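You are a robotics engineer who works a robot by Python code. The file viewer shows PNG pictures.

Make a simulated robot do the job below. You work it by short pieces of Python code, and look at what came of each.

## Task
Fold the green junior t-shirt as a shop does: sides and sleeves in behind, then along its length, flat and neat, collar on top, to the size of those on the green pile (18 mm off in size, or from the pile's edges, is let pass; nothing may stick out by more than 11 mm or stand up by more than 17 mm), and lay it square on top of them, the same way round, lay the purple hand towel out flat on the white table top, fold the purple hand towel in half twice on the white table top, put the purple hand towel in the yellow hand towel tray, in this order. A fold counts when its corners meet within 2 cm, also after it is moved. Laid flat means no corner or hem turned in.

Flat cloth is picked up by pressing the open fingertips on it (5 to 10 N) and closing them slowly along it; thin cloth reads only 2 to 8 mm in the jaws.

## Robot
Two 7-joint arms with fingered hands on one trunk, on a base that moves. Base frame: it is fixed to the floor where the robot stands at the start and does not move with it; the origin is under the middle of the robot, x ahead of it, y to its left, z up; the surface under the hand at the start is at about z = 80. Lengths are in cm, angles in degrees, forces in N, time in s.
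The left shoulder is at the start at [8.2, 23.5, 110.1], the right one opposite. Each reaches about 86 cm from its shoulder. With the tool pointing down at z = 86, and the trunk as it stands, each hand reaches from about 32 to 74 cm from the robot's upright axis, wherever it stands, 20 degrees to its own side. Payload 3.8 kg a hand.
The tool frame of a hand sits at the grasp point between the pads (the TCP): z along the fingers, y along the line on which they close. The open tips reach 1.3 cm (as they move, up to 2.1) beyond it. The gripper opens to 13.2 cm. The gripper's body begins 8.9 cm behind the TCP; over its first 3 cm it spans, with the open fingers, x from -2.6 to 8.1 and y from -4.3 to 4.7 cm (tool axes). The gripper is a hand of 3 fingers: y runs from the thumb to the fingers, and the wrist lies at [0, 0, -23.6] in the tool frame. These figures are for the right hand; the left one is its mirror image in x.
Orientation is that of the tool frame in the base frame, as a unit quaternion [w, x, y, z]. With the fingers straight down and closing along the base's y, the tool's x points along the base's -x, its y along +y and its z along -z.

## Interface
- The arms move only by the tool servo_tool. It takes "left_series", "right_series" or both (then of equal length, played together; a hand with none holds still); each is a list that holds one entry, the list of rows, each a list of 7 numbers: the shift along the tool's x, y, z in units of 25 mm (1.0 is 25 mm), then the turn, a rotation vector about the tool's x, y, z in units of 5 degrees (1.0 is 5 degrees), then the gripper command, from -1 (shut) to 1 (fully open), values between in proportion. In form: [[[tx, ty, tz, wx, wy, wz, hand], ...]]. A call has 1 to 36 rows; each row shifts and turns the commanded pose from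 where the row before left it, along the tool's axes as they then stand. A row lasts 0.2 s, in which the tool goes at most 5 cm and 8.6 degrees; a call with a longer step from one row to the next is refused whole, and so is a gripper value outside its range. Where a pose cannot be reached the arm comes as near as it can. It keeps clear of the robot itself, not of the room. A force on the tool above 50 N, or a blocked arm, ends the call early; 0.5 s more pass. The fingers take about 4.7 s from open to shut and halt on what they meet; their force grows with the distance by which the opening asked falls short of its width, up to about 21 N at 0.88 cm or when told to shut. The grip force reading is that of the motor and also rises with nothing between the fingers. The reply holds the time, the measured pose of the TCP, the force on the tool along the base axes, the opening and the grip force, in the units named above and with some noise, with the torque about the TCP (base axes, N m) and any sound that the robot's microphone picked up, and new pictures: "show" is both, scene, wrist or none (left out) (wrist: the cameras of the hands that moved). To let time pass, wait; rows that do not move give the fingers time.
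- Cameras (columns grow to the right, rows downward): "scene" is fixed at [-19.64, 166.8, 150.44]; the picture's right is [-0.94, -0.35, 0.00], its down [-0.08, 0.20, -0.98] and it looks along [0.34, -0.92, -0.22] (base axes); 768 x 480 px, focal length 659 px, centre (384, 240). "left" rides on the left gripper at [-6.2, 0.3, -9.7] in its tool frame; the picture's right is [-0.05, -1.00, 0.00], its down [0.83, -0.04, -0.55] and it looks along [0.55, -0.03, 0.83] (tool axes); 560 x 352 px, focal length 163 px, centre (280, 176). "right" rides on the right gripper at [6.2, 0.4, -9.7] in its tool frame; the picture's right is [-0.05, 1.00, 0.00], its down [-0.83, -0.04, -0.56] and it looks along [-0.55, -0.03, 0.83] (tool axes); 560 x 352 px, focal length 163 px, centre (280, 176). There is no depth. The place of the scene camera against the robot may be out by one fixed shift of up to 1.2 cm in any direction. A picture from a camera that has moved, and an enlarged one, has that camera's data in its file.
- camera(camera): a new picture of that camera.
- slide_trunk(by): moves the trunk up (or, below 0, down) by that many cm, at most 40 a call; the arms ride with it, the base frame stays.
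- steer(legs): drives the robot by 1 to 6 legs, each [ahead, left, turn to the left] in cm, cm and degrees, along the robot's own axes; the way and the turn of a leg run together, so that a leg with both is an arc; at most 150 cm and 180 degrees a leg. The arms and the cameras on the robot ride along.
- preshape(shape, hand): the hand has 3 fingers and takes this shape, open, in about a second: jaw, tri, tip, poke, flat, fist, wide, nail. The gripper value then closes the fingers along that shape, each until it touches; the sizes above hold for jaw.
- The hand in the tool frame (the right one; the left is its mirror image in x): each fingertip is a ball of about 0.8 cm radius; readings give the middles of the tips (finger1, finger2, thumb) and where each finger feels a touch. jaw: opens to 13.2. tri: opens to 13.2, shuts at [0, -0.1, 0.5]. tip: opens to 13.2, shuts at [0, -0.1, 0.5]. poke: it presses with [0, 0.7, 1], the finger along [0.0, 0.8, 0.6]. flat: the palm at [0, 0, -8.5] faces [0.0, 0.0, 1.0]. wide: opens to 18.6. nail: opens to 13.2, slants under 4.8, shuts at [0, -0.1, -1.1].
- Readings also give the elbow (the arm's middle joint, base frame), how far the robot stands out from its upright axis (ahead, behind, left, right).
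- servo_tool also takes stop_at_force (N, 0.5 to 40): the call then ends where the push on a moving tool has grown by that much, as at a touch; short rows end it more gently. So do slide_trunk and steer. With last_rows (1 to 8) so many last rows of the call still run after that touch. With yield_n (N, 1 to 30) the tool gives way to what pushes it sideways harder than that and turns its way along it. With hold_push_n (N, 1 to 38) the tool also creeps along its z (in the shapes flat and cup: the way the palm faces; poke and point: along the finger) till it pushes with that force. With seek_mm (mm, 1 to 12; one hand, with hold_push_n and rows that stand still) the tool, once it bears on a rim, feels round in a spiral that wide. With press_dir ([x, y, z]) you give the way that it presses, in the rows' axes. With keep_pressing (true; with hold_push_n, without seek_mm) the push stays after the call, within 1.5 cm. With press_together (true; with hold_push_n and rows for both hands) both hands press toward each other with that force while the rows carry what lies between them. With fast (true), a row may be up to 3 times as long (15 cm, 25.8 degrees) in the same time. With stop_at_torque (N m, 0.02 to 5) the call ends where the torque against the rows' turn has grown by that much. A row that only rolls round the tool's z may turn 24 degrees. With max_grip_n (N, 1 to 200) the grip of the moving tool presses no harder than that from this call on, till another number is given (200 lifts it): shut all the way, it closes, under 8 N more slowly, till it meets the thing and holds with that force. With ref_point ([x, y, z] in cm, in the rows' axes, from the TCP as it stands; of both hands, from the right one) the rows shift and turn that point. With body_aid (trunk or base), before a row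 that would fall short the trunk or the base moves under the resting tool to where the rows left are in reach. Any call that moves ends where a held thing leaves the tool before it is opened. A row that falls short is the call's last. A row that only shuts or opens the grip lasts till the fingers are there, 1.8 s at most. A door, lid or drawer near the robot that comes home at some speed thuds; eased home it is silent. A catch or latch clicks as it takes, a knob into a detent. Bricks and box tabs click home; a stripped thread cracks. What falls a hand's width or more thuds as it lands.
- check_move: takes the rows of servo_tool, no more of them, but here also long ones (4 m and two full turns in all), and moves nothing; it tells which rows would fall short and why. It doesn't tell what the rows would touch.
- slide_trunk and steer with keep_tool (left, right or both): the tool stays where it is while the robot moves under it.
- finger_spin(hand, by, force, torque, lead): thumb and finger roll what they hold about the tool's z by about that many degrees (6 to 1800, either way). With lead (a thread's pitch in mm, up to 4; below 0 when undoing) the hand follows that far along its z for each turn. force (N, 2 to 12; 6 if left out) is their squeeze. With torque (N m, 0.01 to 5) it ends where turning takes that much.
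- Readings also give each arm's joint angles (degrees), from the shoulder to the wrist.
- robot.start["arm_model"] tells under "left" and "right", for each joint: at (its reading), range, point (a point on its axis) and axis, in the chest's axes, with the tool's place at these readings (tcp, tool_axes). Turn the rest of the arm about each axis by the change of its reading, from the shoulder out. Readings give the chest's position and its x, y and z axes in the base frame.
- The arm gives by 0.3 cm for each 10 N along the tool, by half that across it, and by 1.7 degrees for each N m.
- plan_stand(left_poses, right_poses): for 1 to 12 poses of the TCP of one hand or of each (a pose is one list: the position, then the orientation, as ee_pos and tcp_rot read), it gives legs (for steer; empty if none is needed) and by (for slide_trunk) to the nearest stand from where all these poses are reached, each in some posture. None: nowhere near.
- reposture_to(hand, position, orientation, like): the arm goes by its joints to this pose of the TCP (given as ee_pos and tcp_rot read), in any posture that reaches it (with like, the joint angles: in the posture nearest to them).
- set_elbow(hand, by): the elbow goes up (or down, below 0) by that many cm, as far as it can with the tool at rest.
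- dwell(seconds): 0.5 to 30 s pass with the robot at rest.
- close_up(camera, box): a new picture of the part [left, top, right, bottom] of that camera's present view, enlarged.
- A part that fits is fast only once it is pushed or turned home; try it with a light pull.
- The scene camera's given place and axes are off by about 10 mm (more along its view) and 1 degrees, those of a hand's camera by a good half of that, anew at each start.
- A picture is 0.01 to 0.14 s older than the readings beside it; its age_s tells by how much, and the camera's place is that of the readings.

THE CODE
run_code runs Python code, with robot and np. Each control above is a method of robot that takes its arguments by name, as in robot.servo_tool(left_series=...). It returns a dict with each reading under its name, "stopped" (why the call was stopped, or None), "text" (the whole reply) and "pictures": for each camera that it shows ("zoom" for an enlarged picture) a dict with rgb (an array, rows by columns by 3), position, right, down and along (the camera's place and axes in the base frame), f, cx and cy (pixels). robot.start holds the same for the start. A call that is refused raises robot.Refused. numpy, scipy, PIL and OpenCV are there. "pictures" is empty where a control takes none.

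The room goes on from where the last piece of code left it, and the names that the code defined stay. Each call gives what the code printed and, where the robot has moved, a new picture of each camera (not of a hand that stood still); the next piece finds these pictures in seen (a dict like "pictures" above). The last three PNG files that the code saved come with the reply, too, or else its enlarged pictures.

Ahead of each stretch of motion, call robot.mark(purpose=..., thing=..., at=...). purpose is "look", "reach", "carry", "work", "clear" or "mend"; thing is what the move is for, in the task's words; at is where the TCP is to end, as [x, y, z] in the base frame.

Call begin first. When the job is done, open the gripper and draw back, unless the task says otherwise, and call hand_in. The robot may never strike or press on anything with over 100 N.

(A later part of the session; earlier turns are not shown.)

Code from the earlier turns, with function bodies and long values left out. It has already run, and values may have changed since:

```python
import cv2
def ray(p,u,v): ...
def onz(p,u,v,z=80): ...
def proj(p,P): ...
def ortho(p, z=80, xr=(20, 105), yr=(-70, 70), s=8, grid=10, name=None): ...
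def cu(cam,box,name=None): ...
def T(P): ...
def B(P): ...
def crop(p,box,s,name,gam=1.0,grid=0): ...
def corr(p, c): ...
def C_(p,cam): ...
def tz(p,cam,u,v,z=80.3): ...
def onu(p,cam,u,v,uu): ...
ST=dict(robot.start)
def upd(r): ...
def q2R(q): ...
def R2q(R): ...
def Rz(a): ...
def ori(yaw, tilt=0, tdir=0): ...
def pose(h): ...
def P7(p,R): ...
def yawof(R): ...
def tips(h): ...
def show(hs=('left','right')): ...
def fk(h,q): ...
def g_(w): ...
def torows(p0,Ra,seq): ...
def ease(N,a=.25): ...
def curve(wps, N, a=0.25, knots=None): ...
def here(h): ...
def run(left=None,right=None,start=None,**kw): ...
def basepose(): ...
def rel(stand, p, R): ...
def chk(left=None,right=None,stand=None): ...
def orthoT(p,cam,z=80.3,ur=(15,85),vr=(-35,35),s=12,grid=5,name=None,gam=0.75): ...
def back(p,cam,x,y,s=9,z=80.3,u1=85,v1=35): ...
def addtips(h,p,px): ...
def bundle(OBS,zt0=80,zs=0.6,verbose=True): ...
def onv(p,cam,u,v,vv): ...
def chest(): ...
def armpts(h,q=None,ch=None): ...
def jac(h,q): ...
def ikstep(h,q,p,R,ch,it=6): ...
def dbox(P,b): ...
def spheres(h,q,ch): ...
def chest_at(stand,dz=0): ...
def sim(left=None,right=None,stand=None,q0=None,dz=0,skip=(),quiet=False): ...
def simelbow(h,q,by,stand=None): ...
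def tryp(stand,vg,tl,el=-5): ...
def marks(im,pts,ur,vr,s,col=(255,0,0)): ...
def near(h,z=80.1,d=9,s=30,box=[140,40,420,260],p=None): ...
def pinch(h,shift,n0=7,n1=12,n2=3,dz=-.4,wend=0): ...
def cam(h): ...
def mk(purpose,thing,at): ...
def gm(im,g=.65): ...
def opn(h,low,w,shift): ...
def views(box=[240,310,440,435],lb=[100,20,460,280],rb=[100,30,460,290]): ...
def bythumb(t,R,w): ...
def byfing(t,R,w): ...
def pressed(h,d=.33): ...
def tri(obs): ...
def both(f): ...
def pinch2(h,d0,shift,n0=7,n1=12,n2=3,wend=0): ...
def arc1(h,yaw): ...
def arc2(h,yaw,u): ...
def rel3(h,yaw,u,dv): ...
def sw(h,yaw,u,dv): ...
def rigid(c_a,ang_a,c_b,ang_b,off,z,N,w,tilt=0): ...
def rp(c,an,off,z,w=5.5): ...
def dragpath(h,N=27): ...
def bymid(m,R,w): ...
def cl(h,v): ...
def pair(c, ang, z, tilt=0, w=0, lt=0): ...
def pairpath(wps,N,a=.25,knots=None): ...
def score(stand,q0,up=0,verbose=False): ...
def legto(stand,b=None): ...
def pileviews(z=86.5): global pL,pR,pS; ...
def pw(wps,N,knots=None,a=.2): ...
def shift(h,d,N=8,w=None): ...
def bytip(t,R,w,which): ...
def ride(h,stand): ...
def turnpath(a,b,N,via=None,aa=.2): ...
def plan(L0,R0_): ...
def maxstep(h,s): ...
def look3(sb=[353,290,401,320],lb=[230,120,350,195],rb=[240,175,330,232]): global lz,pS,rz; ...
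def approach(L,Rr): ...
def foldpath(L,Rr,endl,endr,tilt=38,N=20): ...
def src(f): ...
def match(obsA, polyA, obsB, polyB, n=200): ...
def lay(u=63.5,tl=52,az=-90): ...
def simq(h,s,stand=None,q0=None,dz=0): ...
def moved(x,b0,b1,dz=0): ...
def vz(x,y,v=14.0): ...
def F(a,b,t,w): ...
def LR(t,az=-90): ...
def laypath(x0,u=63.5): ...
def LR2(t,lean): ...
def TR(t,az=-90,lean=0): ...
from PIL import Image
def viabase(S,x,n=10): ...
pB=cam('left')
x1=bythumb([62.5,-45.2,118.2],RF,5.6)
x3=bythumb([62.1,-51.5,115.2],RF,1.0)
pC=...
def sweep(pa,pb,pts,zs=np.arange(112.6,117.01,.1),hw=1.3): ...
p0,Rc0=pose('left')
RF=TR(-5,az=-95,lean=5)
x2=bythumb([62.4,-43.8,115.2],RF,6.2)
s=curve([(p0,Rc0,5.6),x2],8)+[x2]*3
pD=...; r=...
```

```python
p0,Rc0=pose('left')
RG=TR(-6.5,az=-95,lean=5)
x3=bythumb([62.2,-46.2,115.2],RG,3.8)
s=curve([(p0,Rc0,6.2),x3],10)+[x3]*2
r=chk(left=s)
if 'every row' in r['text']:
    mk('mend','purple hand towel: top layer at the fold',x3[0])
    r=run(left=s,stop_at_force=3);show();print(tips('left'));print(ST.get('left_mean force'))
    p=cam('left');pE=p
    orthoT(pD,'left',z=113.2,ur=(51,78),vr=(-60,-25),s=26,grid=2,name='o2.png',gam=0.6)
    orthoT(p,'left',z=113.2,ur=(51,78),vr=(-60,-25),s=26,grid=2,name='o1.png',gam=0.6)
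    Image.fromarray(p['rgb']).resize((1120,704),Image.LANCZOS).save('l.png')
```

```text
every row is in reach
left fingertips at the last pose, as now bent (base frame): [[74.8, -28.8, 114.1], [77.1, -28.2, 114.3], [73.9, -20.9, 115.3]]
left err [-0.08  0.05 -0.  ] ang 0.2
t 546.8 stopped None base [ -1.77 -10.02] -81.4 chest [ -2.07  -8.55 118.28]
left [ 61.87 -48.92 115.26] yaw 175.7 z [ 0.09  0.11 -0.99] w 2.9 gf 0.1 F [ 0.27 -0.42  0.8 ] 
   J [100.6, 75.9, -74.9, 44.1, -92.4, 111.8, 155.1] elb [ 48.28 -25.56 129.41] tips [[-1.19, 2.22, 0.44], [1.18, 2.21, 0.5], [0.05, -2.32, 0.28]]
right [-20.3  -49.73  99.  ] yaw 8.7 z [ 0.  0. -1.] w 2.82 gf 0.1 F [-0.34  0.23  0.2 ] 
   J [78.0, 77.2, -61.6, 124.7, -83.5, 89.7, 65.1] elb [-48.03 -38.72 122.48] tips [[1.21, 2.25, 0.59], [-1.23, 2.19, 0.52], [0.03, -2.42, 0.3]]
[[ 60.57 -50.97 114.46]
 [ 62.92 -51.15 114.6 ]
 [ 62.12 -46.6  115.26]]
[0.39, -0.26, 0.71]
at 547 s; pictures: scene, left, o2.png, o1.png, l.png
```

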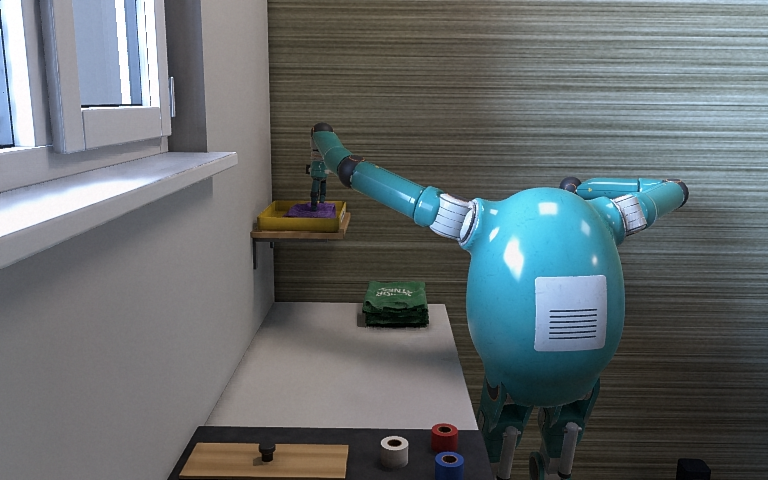

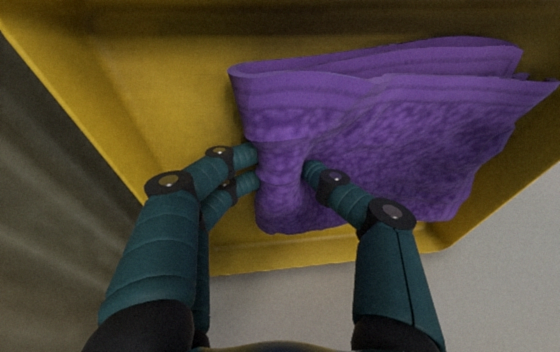

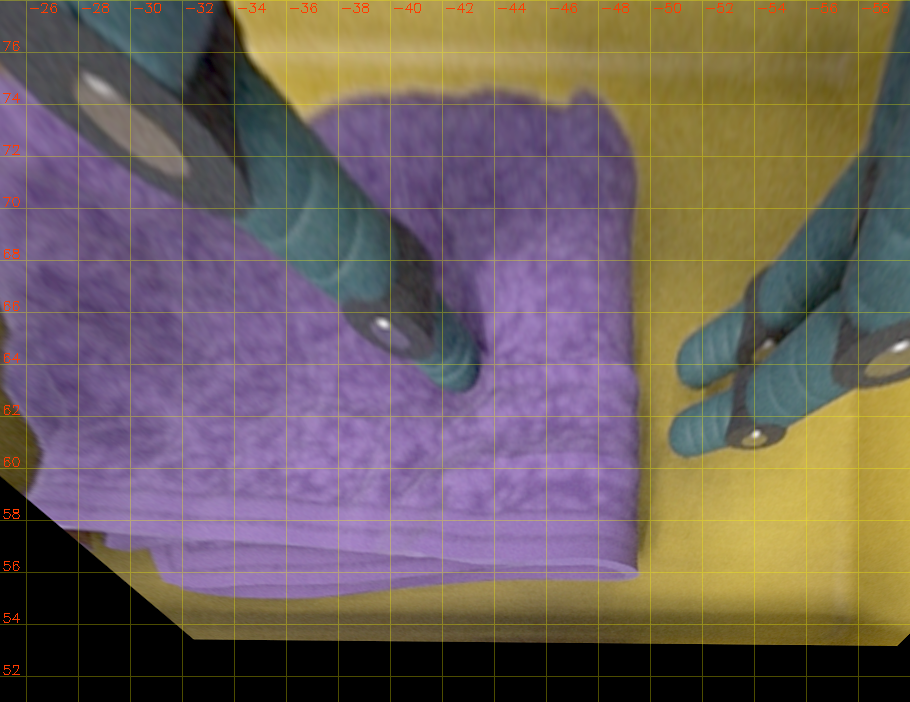

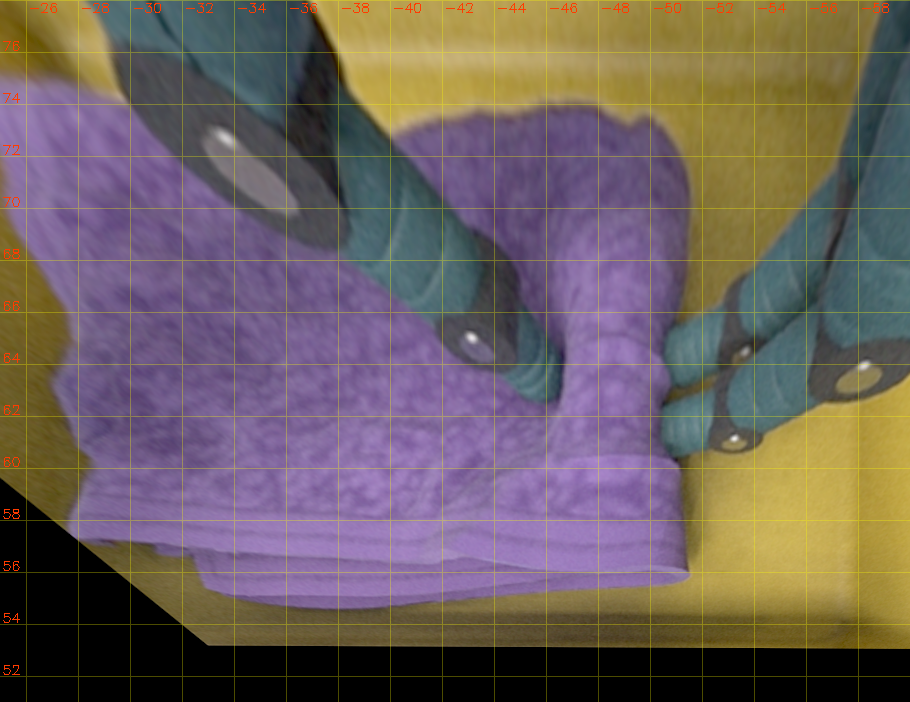

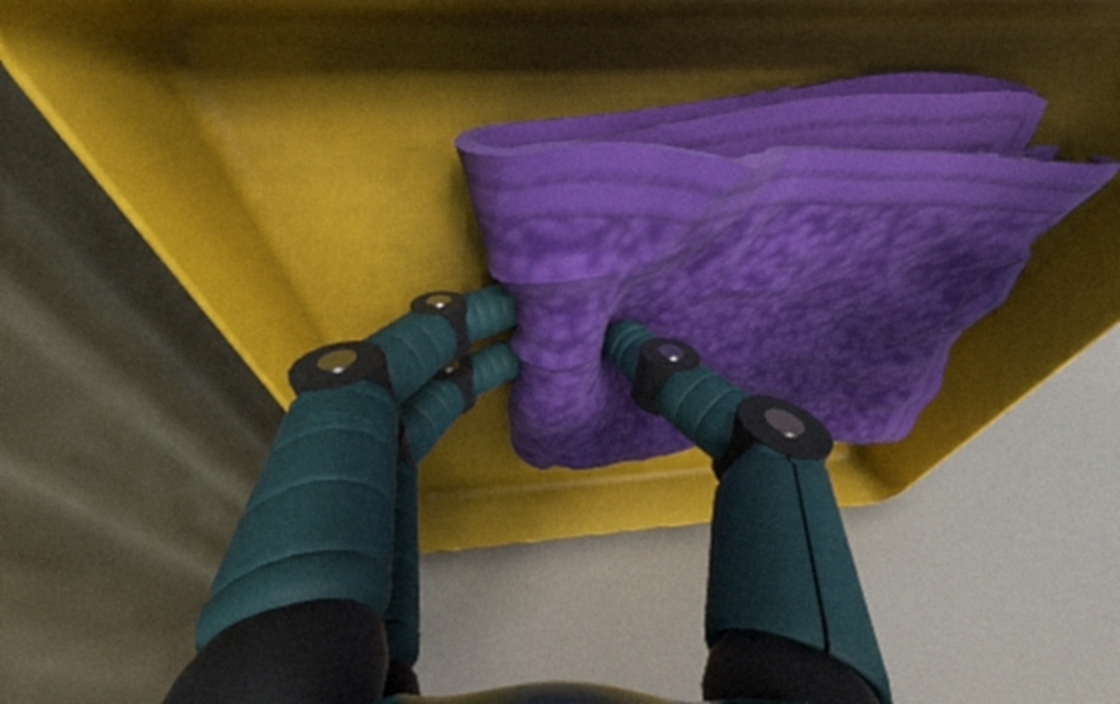

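```python
show();print(tips('left'))
z1=cu('left',[470,20,560,120],'z1.png')
print({k:(v if k!='rgb' else v.shape) for k,v in z1.items()})
crop(pD,[470,20,560,120],6,'z2.png',0.7,0) if False else None
Image.fromarray(pD['rgb'][20:120,470:560]).resize((540,600),Image.LANCZOS).save('z2.png')
Image.fromarray(pE['rgb'][20:120,470:560]).resize((540,600),Image.LANCZOS).save('z3.png')
```

```text
t 546.8 stopped None base [ -1.77 -10.02] -81.4 chest [ -2.07  -8.55 118.28]
left [ 61.87 -48.92 115.26] yaw 175.7 z [ 0.09  0.11 -0.99] w 2.9 gf 0.1 F [ 0.27 -0.42  0.8 ] 
   J [100.6, 75.9, -74.9, 44.1, -92.4, 111.8, 155.1] elb [ 48.28 -25.56 129.41] tips [[-1.19, 2.22, 0.44], [1.18, 2.21, 0.5], [0.05, -2.32, 0.28]]
right [-20.3  -49.73  99.  ] yaw 8.7 z [ 0.  0. -1.] w 2.82 gf 0.1 F [-0.34  0.23  0.2 ] 
   J [78.0, 77.2, -61.6, 124.7, -83.5, 89.7, 65.1] elb [-48.03 -38.72 122.48] tips [[1.21, 2.25, 0.59], [-1.23, 2.19, 0.52], [0.03, -2.42, 0.3]]
[[ 60.57 -50.97 114.46]
 [ 62.92 -51.15 114.6 ]
 [ 62.12 -46.6  115.26]]
{'position': array([ 68.38, -28.11, 124.32]), 'right': array([-0.32,  0.94,  0.12]), 'down': array([0.76, 0.18, 0.63]), 'along': array([ 0.57,  0.29, -0.77]), 'f': 572.9, 'cx': -425.6, 'cy': 549.1, 'age_s': 0.019, 'rgb': (352, 560, 3)}
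at 547 s; pictures: z1.png, z2.png, z3.png
```

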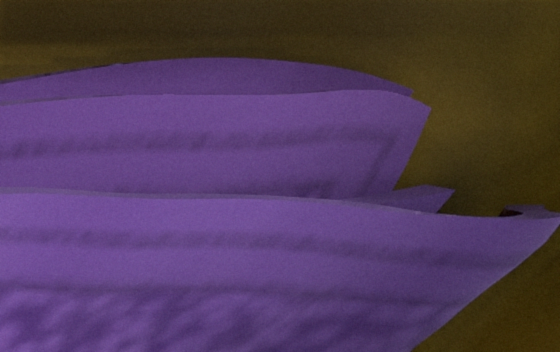

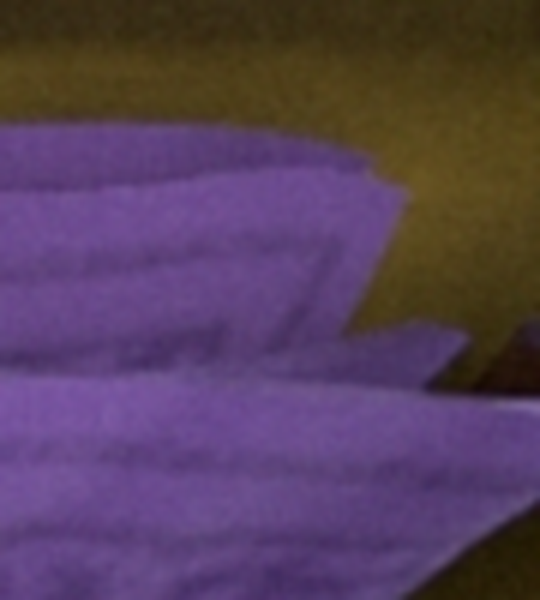

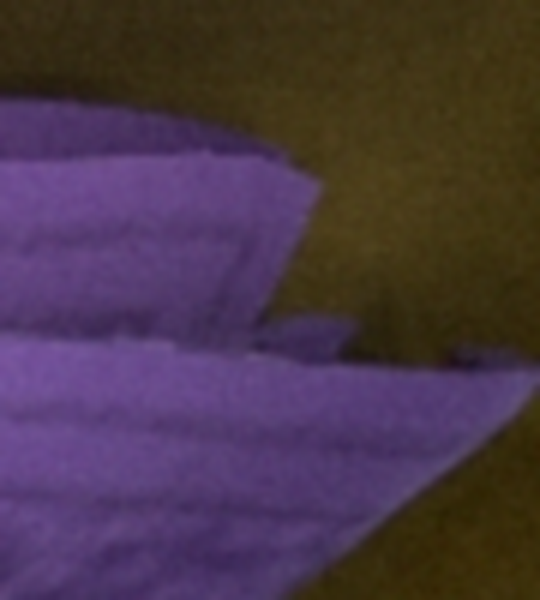

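```python
for nm,d,e,zz in (('NL',(532.5,47.2),(518.5,46.3),112.75),('FL',(538.5,52),(523.8,50.8),113.3),('FR',(548.8,76.3),(530,73.3),113.9)):
    print(nm,tz(pD,'left',*d,zz),tz(pE,'left',*e,zz))
for zz in(113,113.6,114.2,115,115.5):print(zz,tz(z1,'left',503,211,zz),tz(z1,'left',560,218,zz))
z2=cu('left',[510,55,560,105],'z1.png')
z3=cu('left',[200,50,400,180],'z2.png')
z4=cu('scene',[255,185,350,230],'z3.png')
```

```text
NL [ 55.4  -31.3  112.75] [ 55.17 -32.88 112.75]
FL [ 55.61 -31.44 113.3 ] [ 55.38 -33.05 113.3 ]
FR [ 56.85 -30.23 113.9 ] [ 56.54 -32.23 113.9 ]
113 [ 57.17 -29.08 113.  ] [ 57.36 -27.48 113.  ]
113.6 [ 57.04 -30.16 113.6 ] [ 57.22 -28.65 113.6 ]
114.2 [ 56.9  -31.24 114.2 ] [ 57.07 -29.81 114.2 ]
115 [ 56.72 -32.68 115.  ] [ 56.88 -31.36 115.  ]
115.5 [ 56.61 -33.58 115.5 ] [ 56.76 -32.33 115.5 ]
at 547 s; pictures: z1.png, z2.png, z3.png
```

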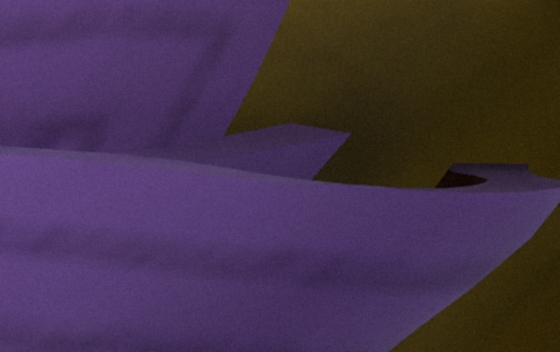

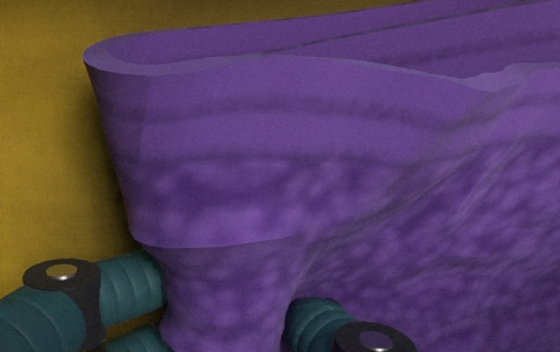

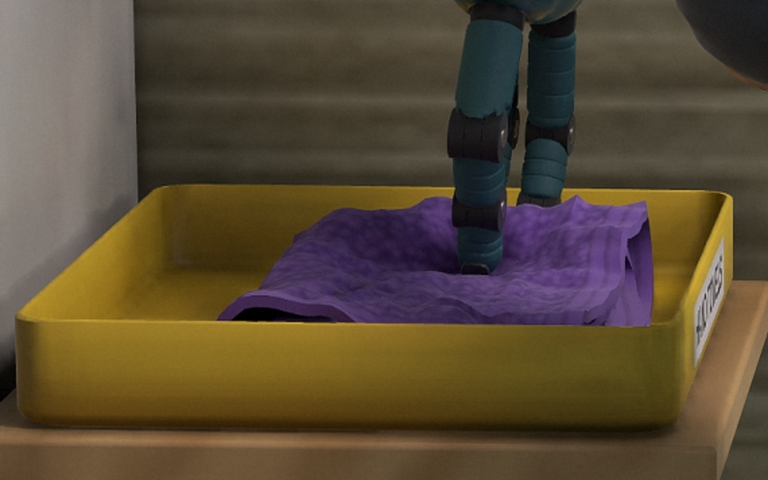

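```python
p0,Rc0=pose('left')
x4=bythumb([62.0,-47.75,115.3],RG,1.7)
s=[(p0+(x4[0]-p0)*k,Rc0 if k<1 else RG,w) for k,w in((1/3,2.5),(2/3,2.1),(1,1.7),(1,1.7),(1,1.7))]
print(x4[0]-p0)
mk('mend','purple hand towel: top layer at the fold',x4[0])
r=run(left=s,stop_at_force=3);show();print(tips('left'));print(ST.get('left_mean force'))
pF=cam('left')
z1=cu('left',[470,20,560,120],'z1.png')
z3=cu('left',[200,50,400,180],'z2.png')
z4=cu('scene',[255,185,350,230],'z3.png')
```

```text
[-0.04 -0.56  0.23]
left err [ 0.03 -0.08 -0.07] ang 0.2
t 548.4 stopped None base [ -1.77 -10.02] -81.4 chest [ -2.06  -8.54 118.28]
left [ 61.86 -49.56 115.42] yaw 175.7 z [ 0.09  0.11 -0.99] w 1.74 gf 4.2 F [-0.22 -0.03  0.3 ] 
   J [101.4, 74.0, -75.2, 40.8, -93.2, 111.8, 153.8] elb [ 47.62 -26.4  129.5 ] tips [[-1.22, 1.3, 0.44], [1.2, 1.43, 0.4], [-0.01, -1.49, 0.3]]
right [-20.3  -49.73  99.  ] yaw 8.7 z [ 0.  0. -1.] w 2.82 gf 0.0 F [-0.09  0.35  0.1 ] 
   J [78.0, 77.2, -61.6, 124.7, -83.5, 89.7, 65.1] elb [-48.03 -38.72 122.48] tips [[1.21, 2.25, 0.59], [-1.23, 2.19, 0.52], [0.03, -2.42, 0.3]]
[[ 60.6  -50.69 114.73]
 [ 62.98 -51.03 114.96]
 [ 61.99 -48.05 115.3 ]]
[-0.08, -0.06, 0.29]
at 549 s; pictures: scene, left, z1.png, z2.png, z3.png
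```

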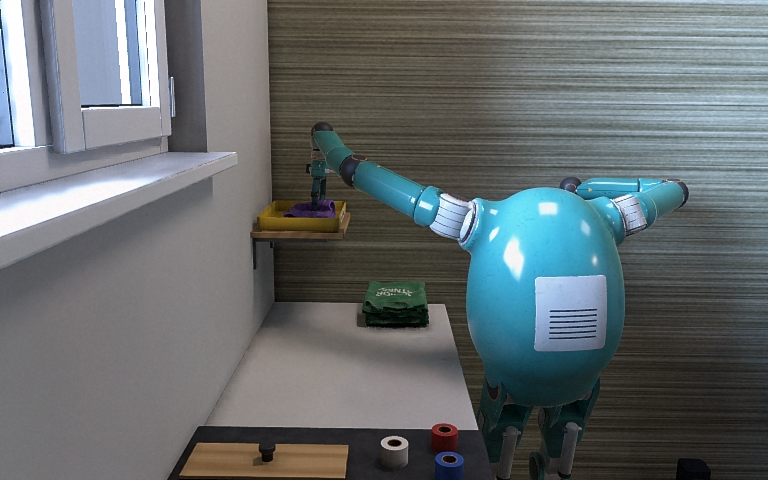

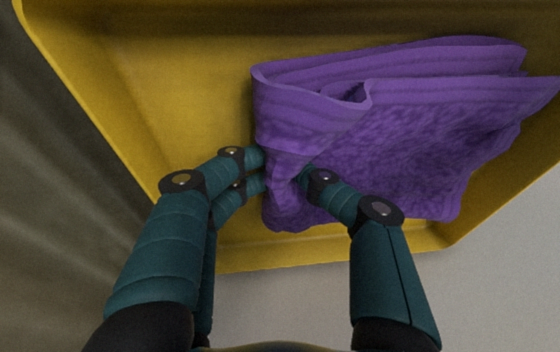

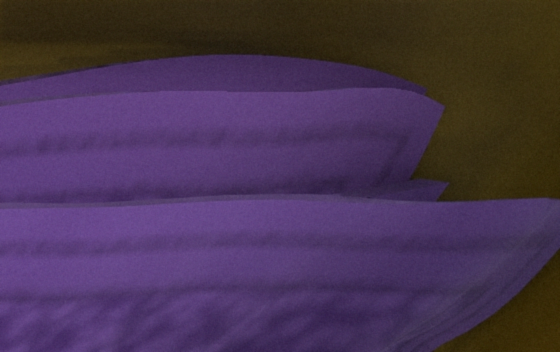

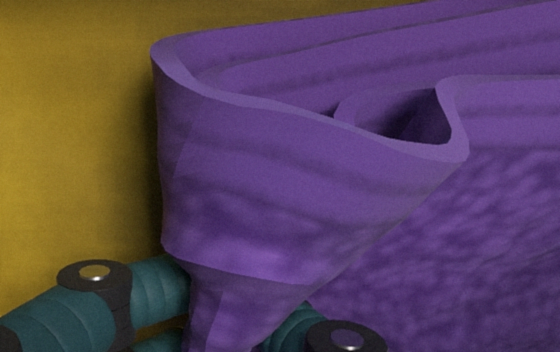

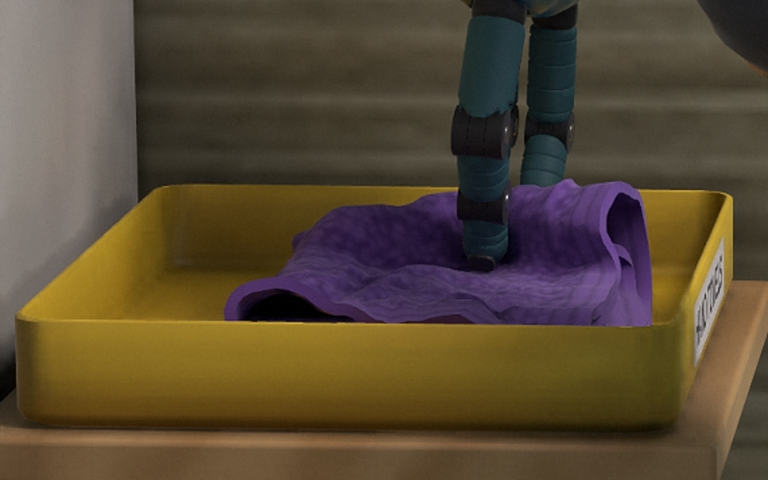

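```python
for nm,e,zz in (('NL',(427,89),112.75),('FL',(445,106),113.3),('FR',(448,182),113.9)):
    print(nm,tz(z1,'left',*e,zz))
for zz in(114.2,114.6,115,115.5):print(zz,tz(z1,'left',565,200,zz),tz(z1,'left',580,205,zz))
orthoT(pF,'left',z=114.8,ur=(51,78),vr=(-60,-25),s=26,grid=2,name='o1.png',gam=0.6)
orthoT(pE,'left',z=114.8,ur=(51,78),vr=(-60,-25),s=26,grid=2,name='o2.png',gam=0.6)
orthoT(pD,'left',z=114.8,ur=(51,78),vr=(-60,-25),s=26,grid=2,name='o3.png',gam=0.6)
```

```text
NL [ 55.12 -33.   112.75]
FL [ 55.35 -33.17 113.3 ]
FR [ 56.47 -32.78 113.9 ]
114.2 [ 56.8  -30.35 114.2 ] [ 56.9 -29.9 114.2]
114.6 [ 56.71 -31.11 114.6 ] [ 56.81 -30.68 114.6 ]
115 [ 56.63 -31.88 115.  ] [ 56.72 -31.46 115.  ]
115.5 [ 56.53 -32.83 115.5 ] [ 56.61 -32.44 115.5 ]
at 549 s; pictures: o1.png, o2.png, o3.png
```

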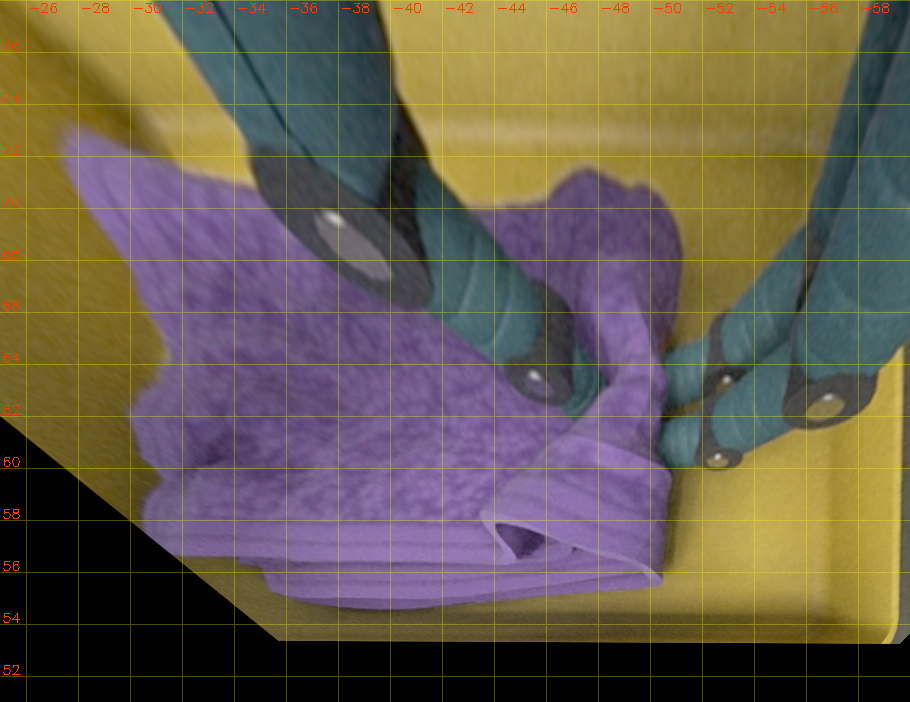

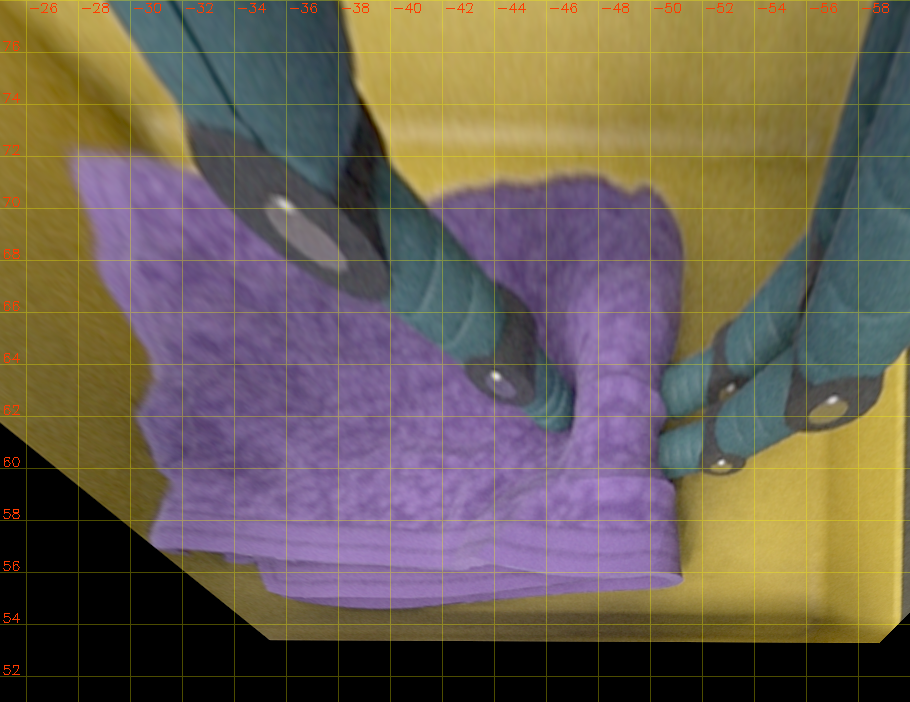

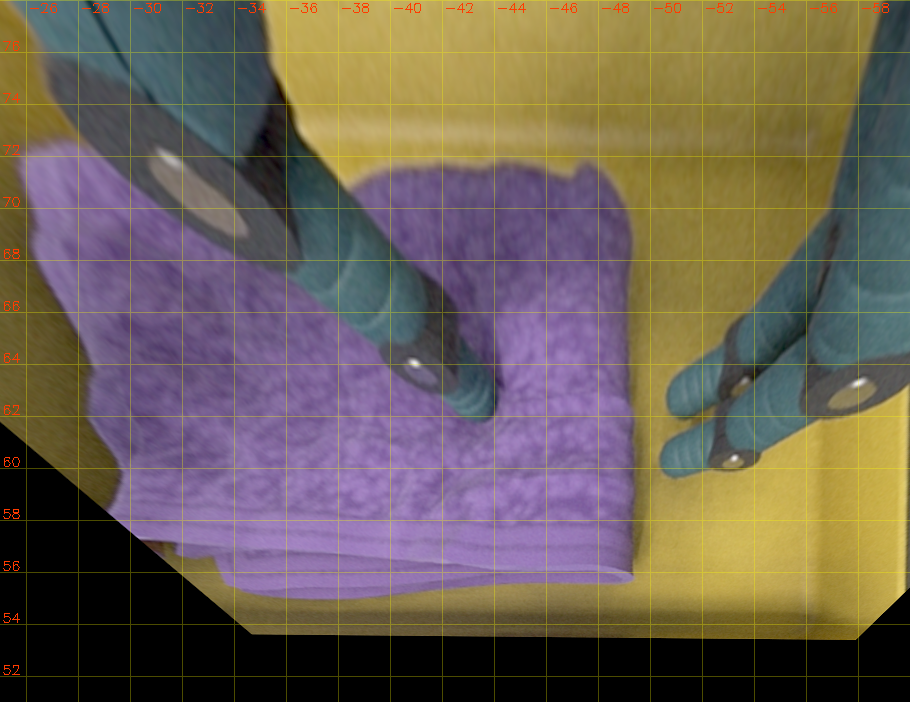

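```python
p0,Rc0=pose('left')
RH=TR(-5.5,az=-94,lean=5)
x5=(p0+[-0.35,-1.3,0.0],RH,1.7)
s=curve([(p0,Rc0,1.7),x5],6)
r=chk(left=s)
if 'every row' in r['text']:
    mk('mend','purple hand towel: top layer at the fold',x5[0])
    r=run(left=s,stop_at_force=3);show();print(tips('left'))
    pG=cam('left')
    orthoT(pG,'left',z=114.8,ur=(51,78),vr=(-60,-25),s=26,grid=2,name='o1.png',gam=0.6)
    z1=cu('left',[470,20,560,120],'z1.png')
    z4=cu('scene',[255,185,350,230],'z3.png')
```

```text
every row is in reach
left fingertips at the last pose, as now bent (base frame): [[74.5, -28.4, 114.7], [76.8, -27.7, 114.9], [74.8, -25.2, 115.3]]
left err [-0.02  0.1  -0.03] ang 0.4
t 550.2 stopped None base [ -1.77 -10.02] -81.4 chest [ -2.07  -8.55 118.28]
left [ 61.49 -50.76 115.39] yaw 176.2 z [ 0.09  0.1  -0.99] w 1.28 gf 0.2 F [-0.03 -0.09  0.4 ] 
   J [101.9, 71.4, -75.4, 37.2, -93.8, 111.2, 153.3] elb [ 46.78 -27.66 129.6 ] tips [[-1.2, 1.43, 0.46], [1.26, 1.52, 0.62], [0.06, -1.64, 0.37]]
right [-20.3  -49.73  99.  ] yaw 8.7 z [ 0.  0. -1.] w 2.82 gf 0.0 F [-0.28  0.1   0.1 ] 
   J [78.0, 77.2, -61.6, 124.7, -83.5, 89.7, 65.1] elb [-48.03 -38.72 122.48] tips [[1.21, 2.25, 0.59], [-1.23, 2.19, 0.52], [0.03, -2.42, 0.3]]
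[[ 60.24 -52.04 114.68]
 [ 62.7  -52.3  114.72]
 [ 61.69 -49.1  115.2 ]]
at 550 s; pictures: scene, left, o1.png, z1.png, z3.png
```

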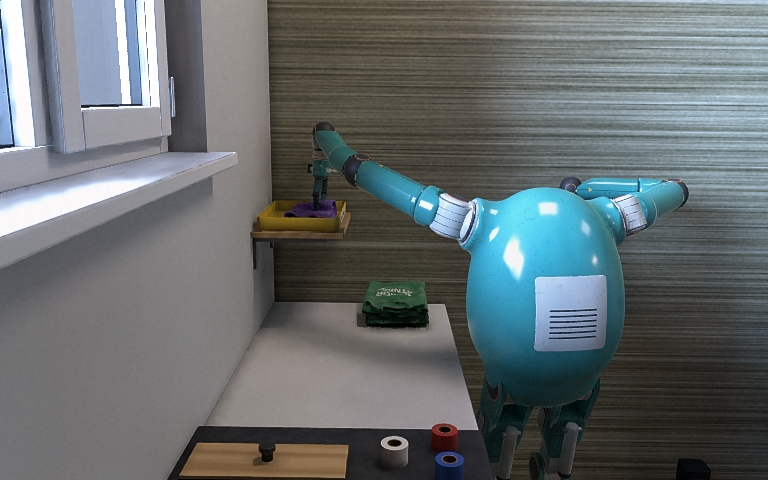

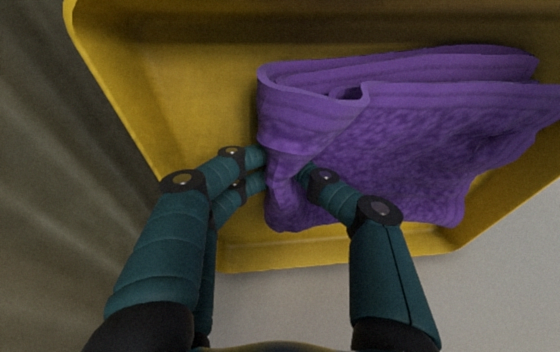

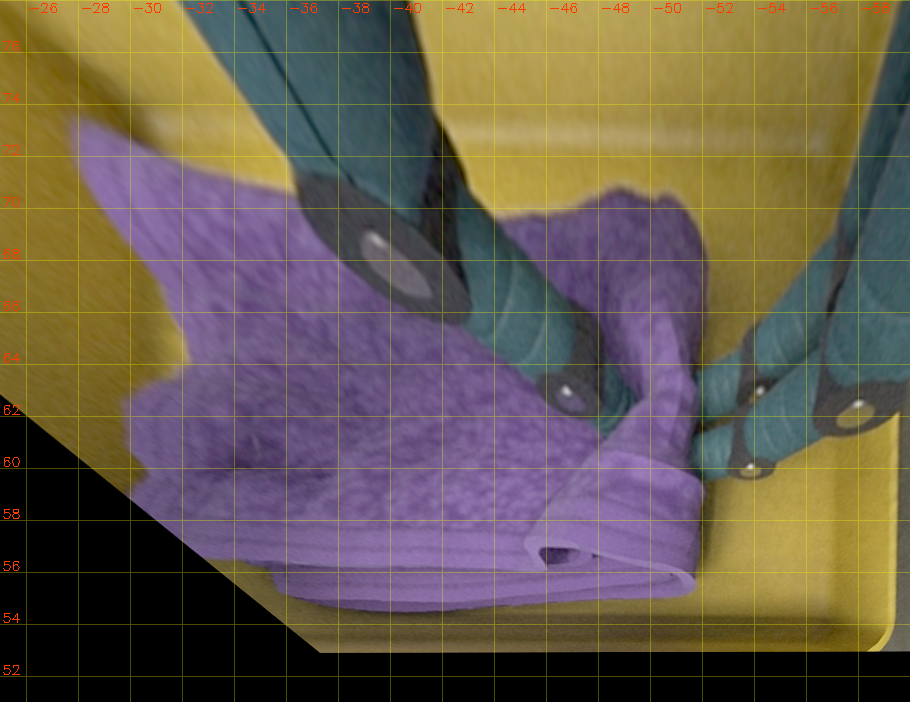

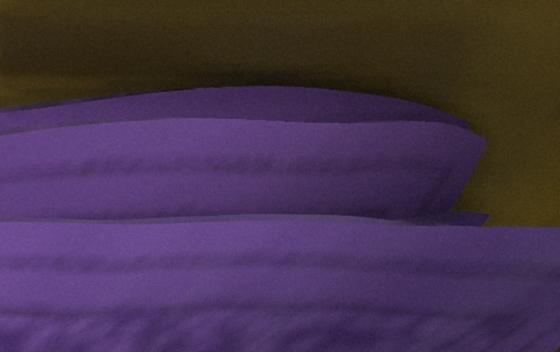

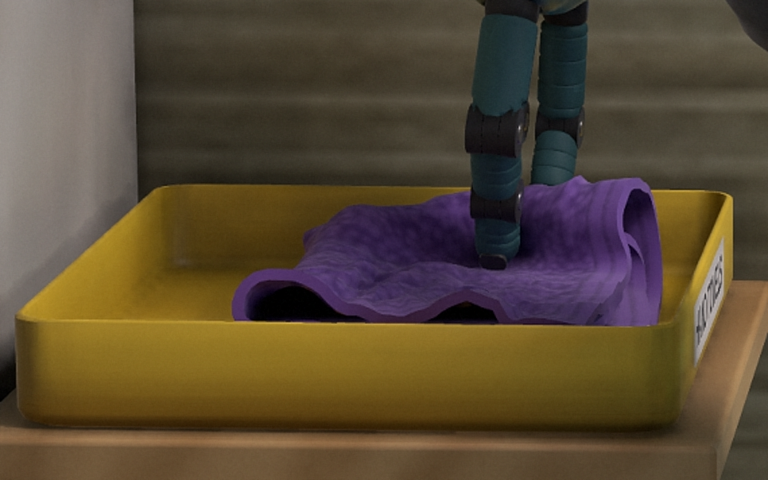

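```python
for nm,e,zz in (('NL',(472,125),112.75),('FL',(488,141),113.3),('FR',(490,213),113.9)):
    print(nm,tz(z1,'left',*e,zz))
p0,Rc0=pose('left');t0=tips('left')[2]
RI=TR(-4,az=-94,lean=5)
x6=bythumb(t0+[0,0,0.0],RI,4.2)
s=curve([(p0,Rc0,1.5),x6],7,a=.01)+[x6]
sim(left=s,skip=('tray',))
r=chk(left=s)
if 'every row' in r['text']:
    mk('clear','purple hand towel: top layer at the fold',x6[0])
    r=run(left=s,stop_at_force=3);show();print(tips('left'))
    pH=cam('left')
    orthoT(pH,'left',z=114.8,ur=(51,78),vr=(-60,-25),s=26,grid=2,name='o1.png',gam=0.6)
    z3=cu('left',[200,50,400,180],'z2.png')
    z4=cu('scene',[255,185,350,230],'z3.png')
```

```text
NL [ 55.16 -33.1  112.75]
FL [ 55.37 -33.34 113.3 ]
FR [ 56.45 -32.97 113.9 ]
left ikerr 0.0 q [109.  70. -97.  34. -79. 104. 152.] elb [ 45.59 -28.19 131.35] {'rwall': (4.7, 7, 'palm')} 
    qmin [104.  70. -97.  34. -90. 104. 152.] qmax [109.  72. -81.  37. -79. 110. 153.]
  arm-arm (36.9, 1, 'upper', 'upper')
every row is in reach
left fingertips at the last pose, as now bent (base frame): [[74.9, -29.6, 114.7], [77.2, -29.0, 114.8], [75.2, -26.4, 115.1]]
left err [ 0.03 -0.04  0.06] ang 0.3
t 552.1 stopped None base [ -1.77 -10.02] -81.4 chest [ -2.08  -8.57 118.28]
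left [ 61.5  -52.11 115.44] yaw 176.2 z [ 0.09  0.07 -0.99] w 4.06 gf 0.1 F [-0.16 -0.15  0.3 ] 
   J [102.7, 68.8, -75.4, 32.3, -94.4, 109.7, 151.4] elb [ 45.8  -28.81 129.58] tips [[-1.15, 2.89, 0.64], [1.28, 2.86, 0.49], [0.01, -3.03, 0.35]]
right [-20.32 -49.74  98.99] yaw 8.7 z [ 0.  0. -1.] w 2.82 gf 0.0 F [0.1  0.28 0.2 ] 
   J [78.0, 77.2, -61.6, 124.7, -83.5, 89.7, 65.1] elb [-48.03 -38.72 122.48] tips [[1.21, 2.25, 0.59], [-1.23, 2.19, 0.52], [0.03, -2.42, 0.3]]
[[ 60.22 -54.85 114.47]
 [ 62.63 -55.01 114.84]
 [ 61.74 -49.07 115.34]]
at 552 s; pictures: scene, left, o1.png, z2.png, z3.png
```

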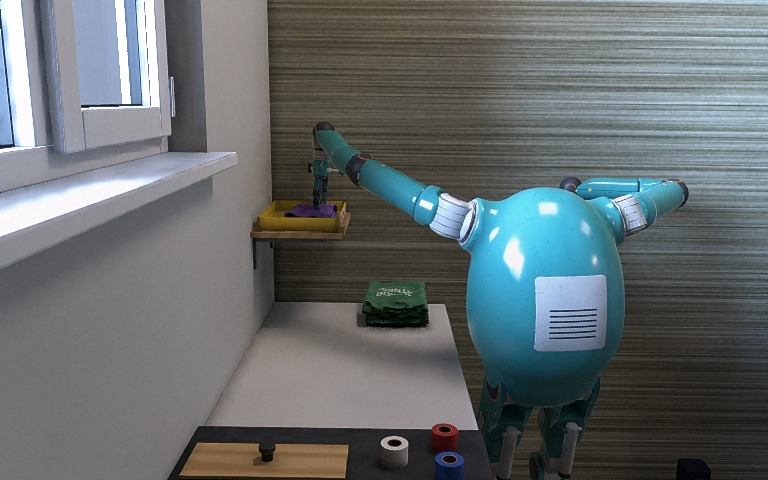

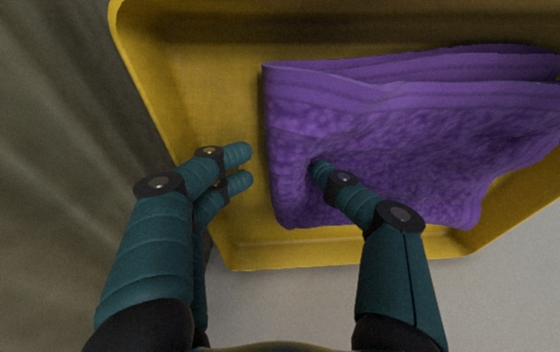

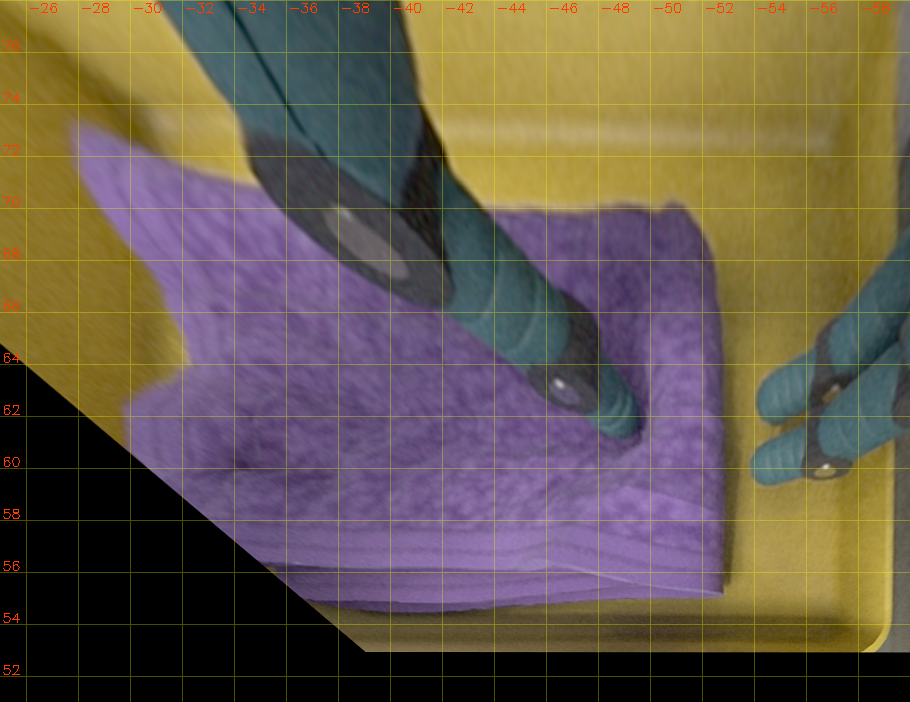

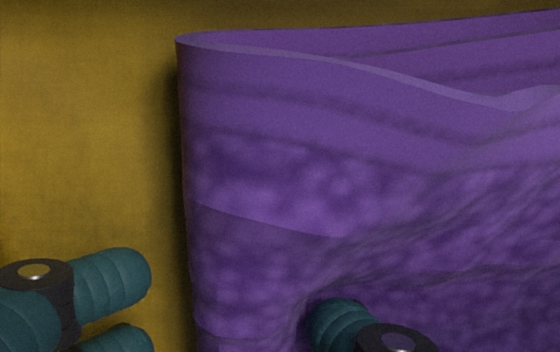

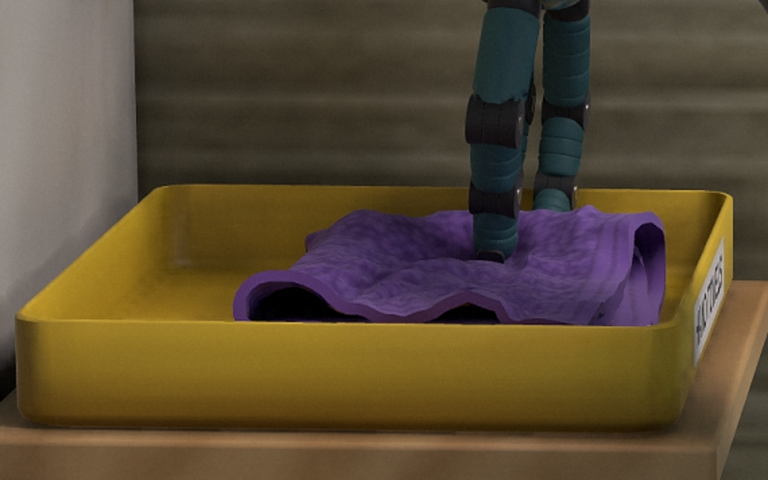

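```python
p0,Rc0=pose('left')
pe=np.array([61.,-36.0,121.])
s=curve([(p0,Rc0,4.1),(p0+[0,0.4,3.0],TR(-3,az=-94,lean=5),4.4),(np.array([61.2,-45,121.]),TR(6,az=-96,lean=5),7.),(pe,TR(16,az=-98,lean=5),10.)],16)
r=chk(left=s)
if 'every row' in r['text']:
    mk('clear','purple hand towel',pe)
    r=run(left=s);show()
    pI=cam('left')
    orthoT(pI,'left',z=114,ur=(51,78),vr=(-58,-23),s=26,grid=2,name='o1.png',gam=0.6)
    z1=cu('left',[260,60,400,230],'z1.png')
    z4=cu('scene',[255,185,350,230],'z3.png')
```

```text
every row is in reach
left fingertips at the last pose, as now bent (base frame): [[69.0, -16.1, 121.0], [71.4, -15.6, 121.3], [69.1, -10.2, 119.7]]
left err [-0.07  0.01 -0.06] ang 0.4
t 555.6 stopped None base [ -1.77 -10.02] -81.4 chest [ -2.07  -8.54 118.28]
left [ 60.93 -35.99 120.94] yaw 170.9 z [ 0.05 -0.28 -0.96] w 9.95 gf 0.1 F [ 0.12 -0.26  0.3 ] 
   J [95.8, 115.8, -66.4, 87.1, -72.3, 98.0, 160.8] elb [ 51.98  -3.71 130.61] tips [[-1.23, 5.67, 0.55], [1.18, 5.71, 0.45], [0.02, -5.95, 0.46]]
right [-20.31 -49.71  99.  ] yaw 8.7 z [ 0.  0. -1.] w 2.82 gf 0.0 F [-0.21  0.29  0.5 ] 
   J [78.0, 77.2, -61.6, 124.7, -83.5, 89.7, 65.1] elb [-48.03 -38.72 122.48] tips [[1.21, 2.25, 0.59], [-1.23, 2.19, 0.52], [0.03, -2.42, 0.3]]
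at 556 s; pictures: scene, left, o1.png, z1.png, z3.png
```

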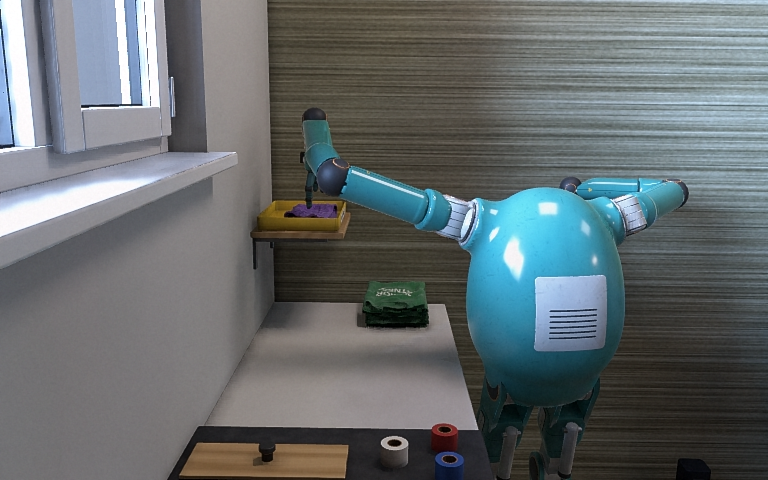

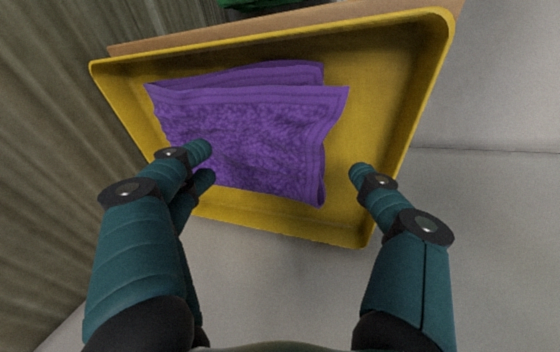

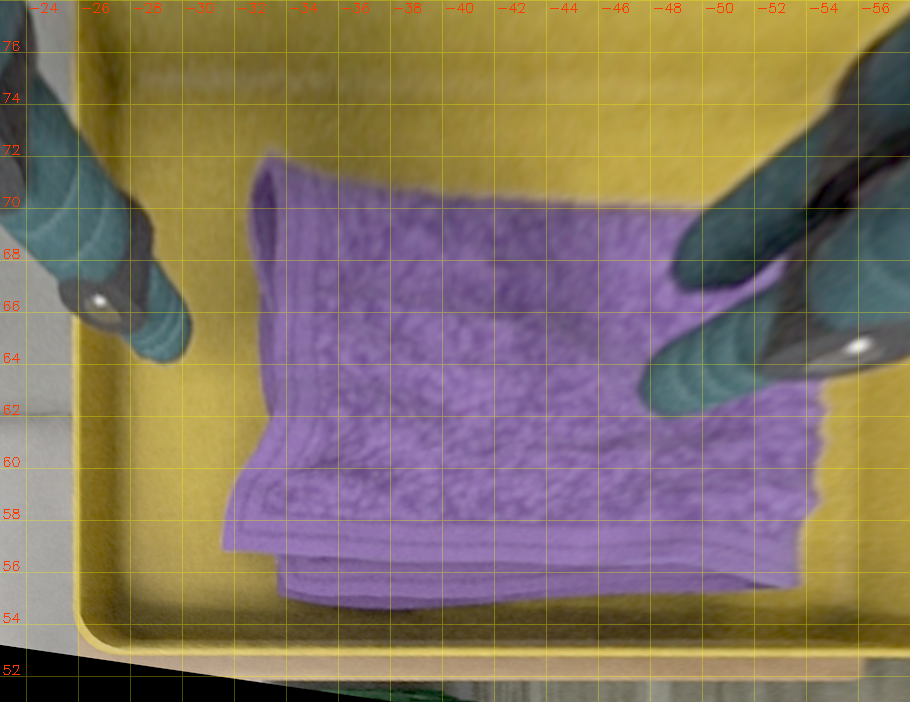

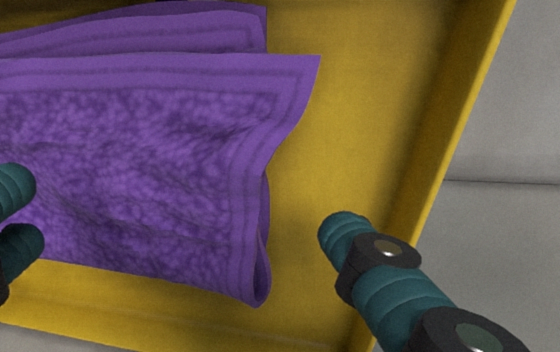

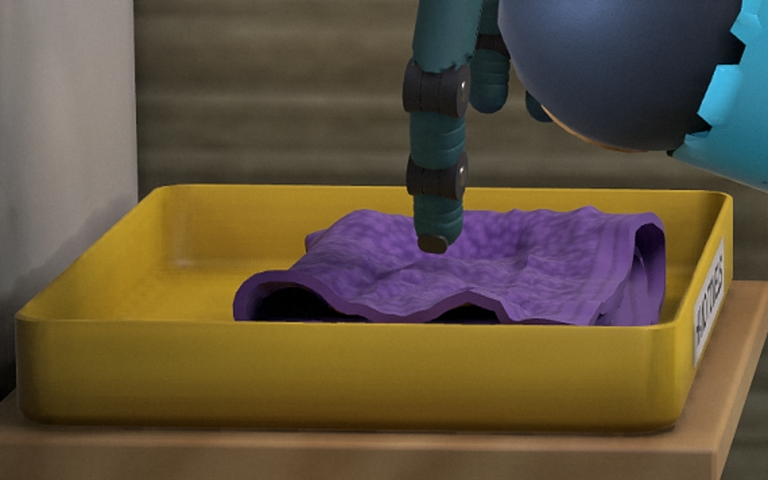

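```python
for nm,e,zz in (('NL',(265,5),112.75),('FL',(267,12),113.3),('FR?',(267,50),113.9),('NR',(320,55),114.4),('ucrease',(258,304),115.3),('lcrease',(270,280),113.5)):
    print(nm,tz(z1,'left',*e,zz))
print(sweep(pH,pI,[(58,v) for v in (-38,-41,-44,-46,-48,-50)]))
z2=cu('left',[280,45,370,105],'z1.png')
p0,Rc0=pose('left')
RJ=TR(-5,az=-96,lean=2)
xa=bythumb([57.9,-46.2,117.8],RJ,6.3);xb=bythumb([57.9,-46.2,115.1],RJ,6.0)
RK=TR(-6,az=-96,lean=2)
xc=bythumb([57.4,-48.4,115.1],RK,3.8)
s=curve([(p0,Rc0,10.),(np.array([58.8,-45,120.3]),TR(4,az=-97,lean=3),7.5),xa,xb],20)
sim(left=s+curve([xb,xc],4),skip=('tray',));r=chk(left=s+curve([xb,xc],4))
```

```text
NL [ 55.13 -33.87 112.75]
FL [ 55.34 -33.74 113.3 ]
FR? [ 56.59 -33.62 113.9 ]
NR [ 56.8  -31.59 114.4 ]
ucrease [ 70.23 -33.22 115.3 ]
lcrease [ 69.79 -32.65 113.5 ]
[(58, -38, 115.1, 0.85), (58, -41, 114.9, 0.86), (58, -44, 114.7, 0.67), (58, -46, 115.3, 0.44), (58, -48, 116.0, 0.68), (58, -50, 116.1, 0.79)]
left ikerr 0.0 q [ 116.   74. -107.   48.  -69.  103.  159.] elb [ 46.37 -25.82 133.29] {'rwall': (4.8, 23, 'fore')} 
    qmin [  96.   74. -107.   48.  -80.   98.  159.] qmax [117. 115. -65.  87. -69. 108. 165.]
  arm-arm (36.8, 13, 'upper', 'upper')
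every row is in reach
left fingertips at the last pose, as now bent (base frame): [[71.4, -34.3, 114.0], [73.7, -33.8, 114.1], [69.7, -22.8, 115.3]]
at 556 s; pictures: scene, z1.png
```

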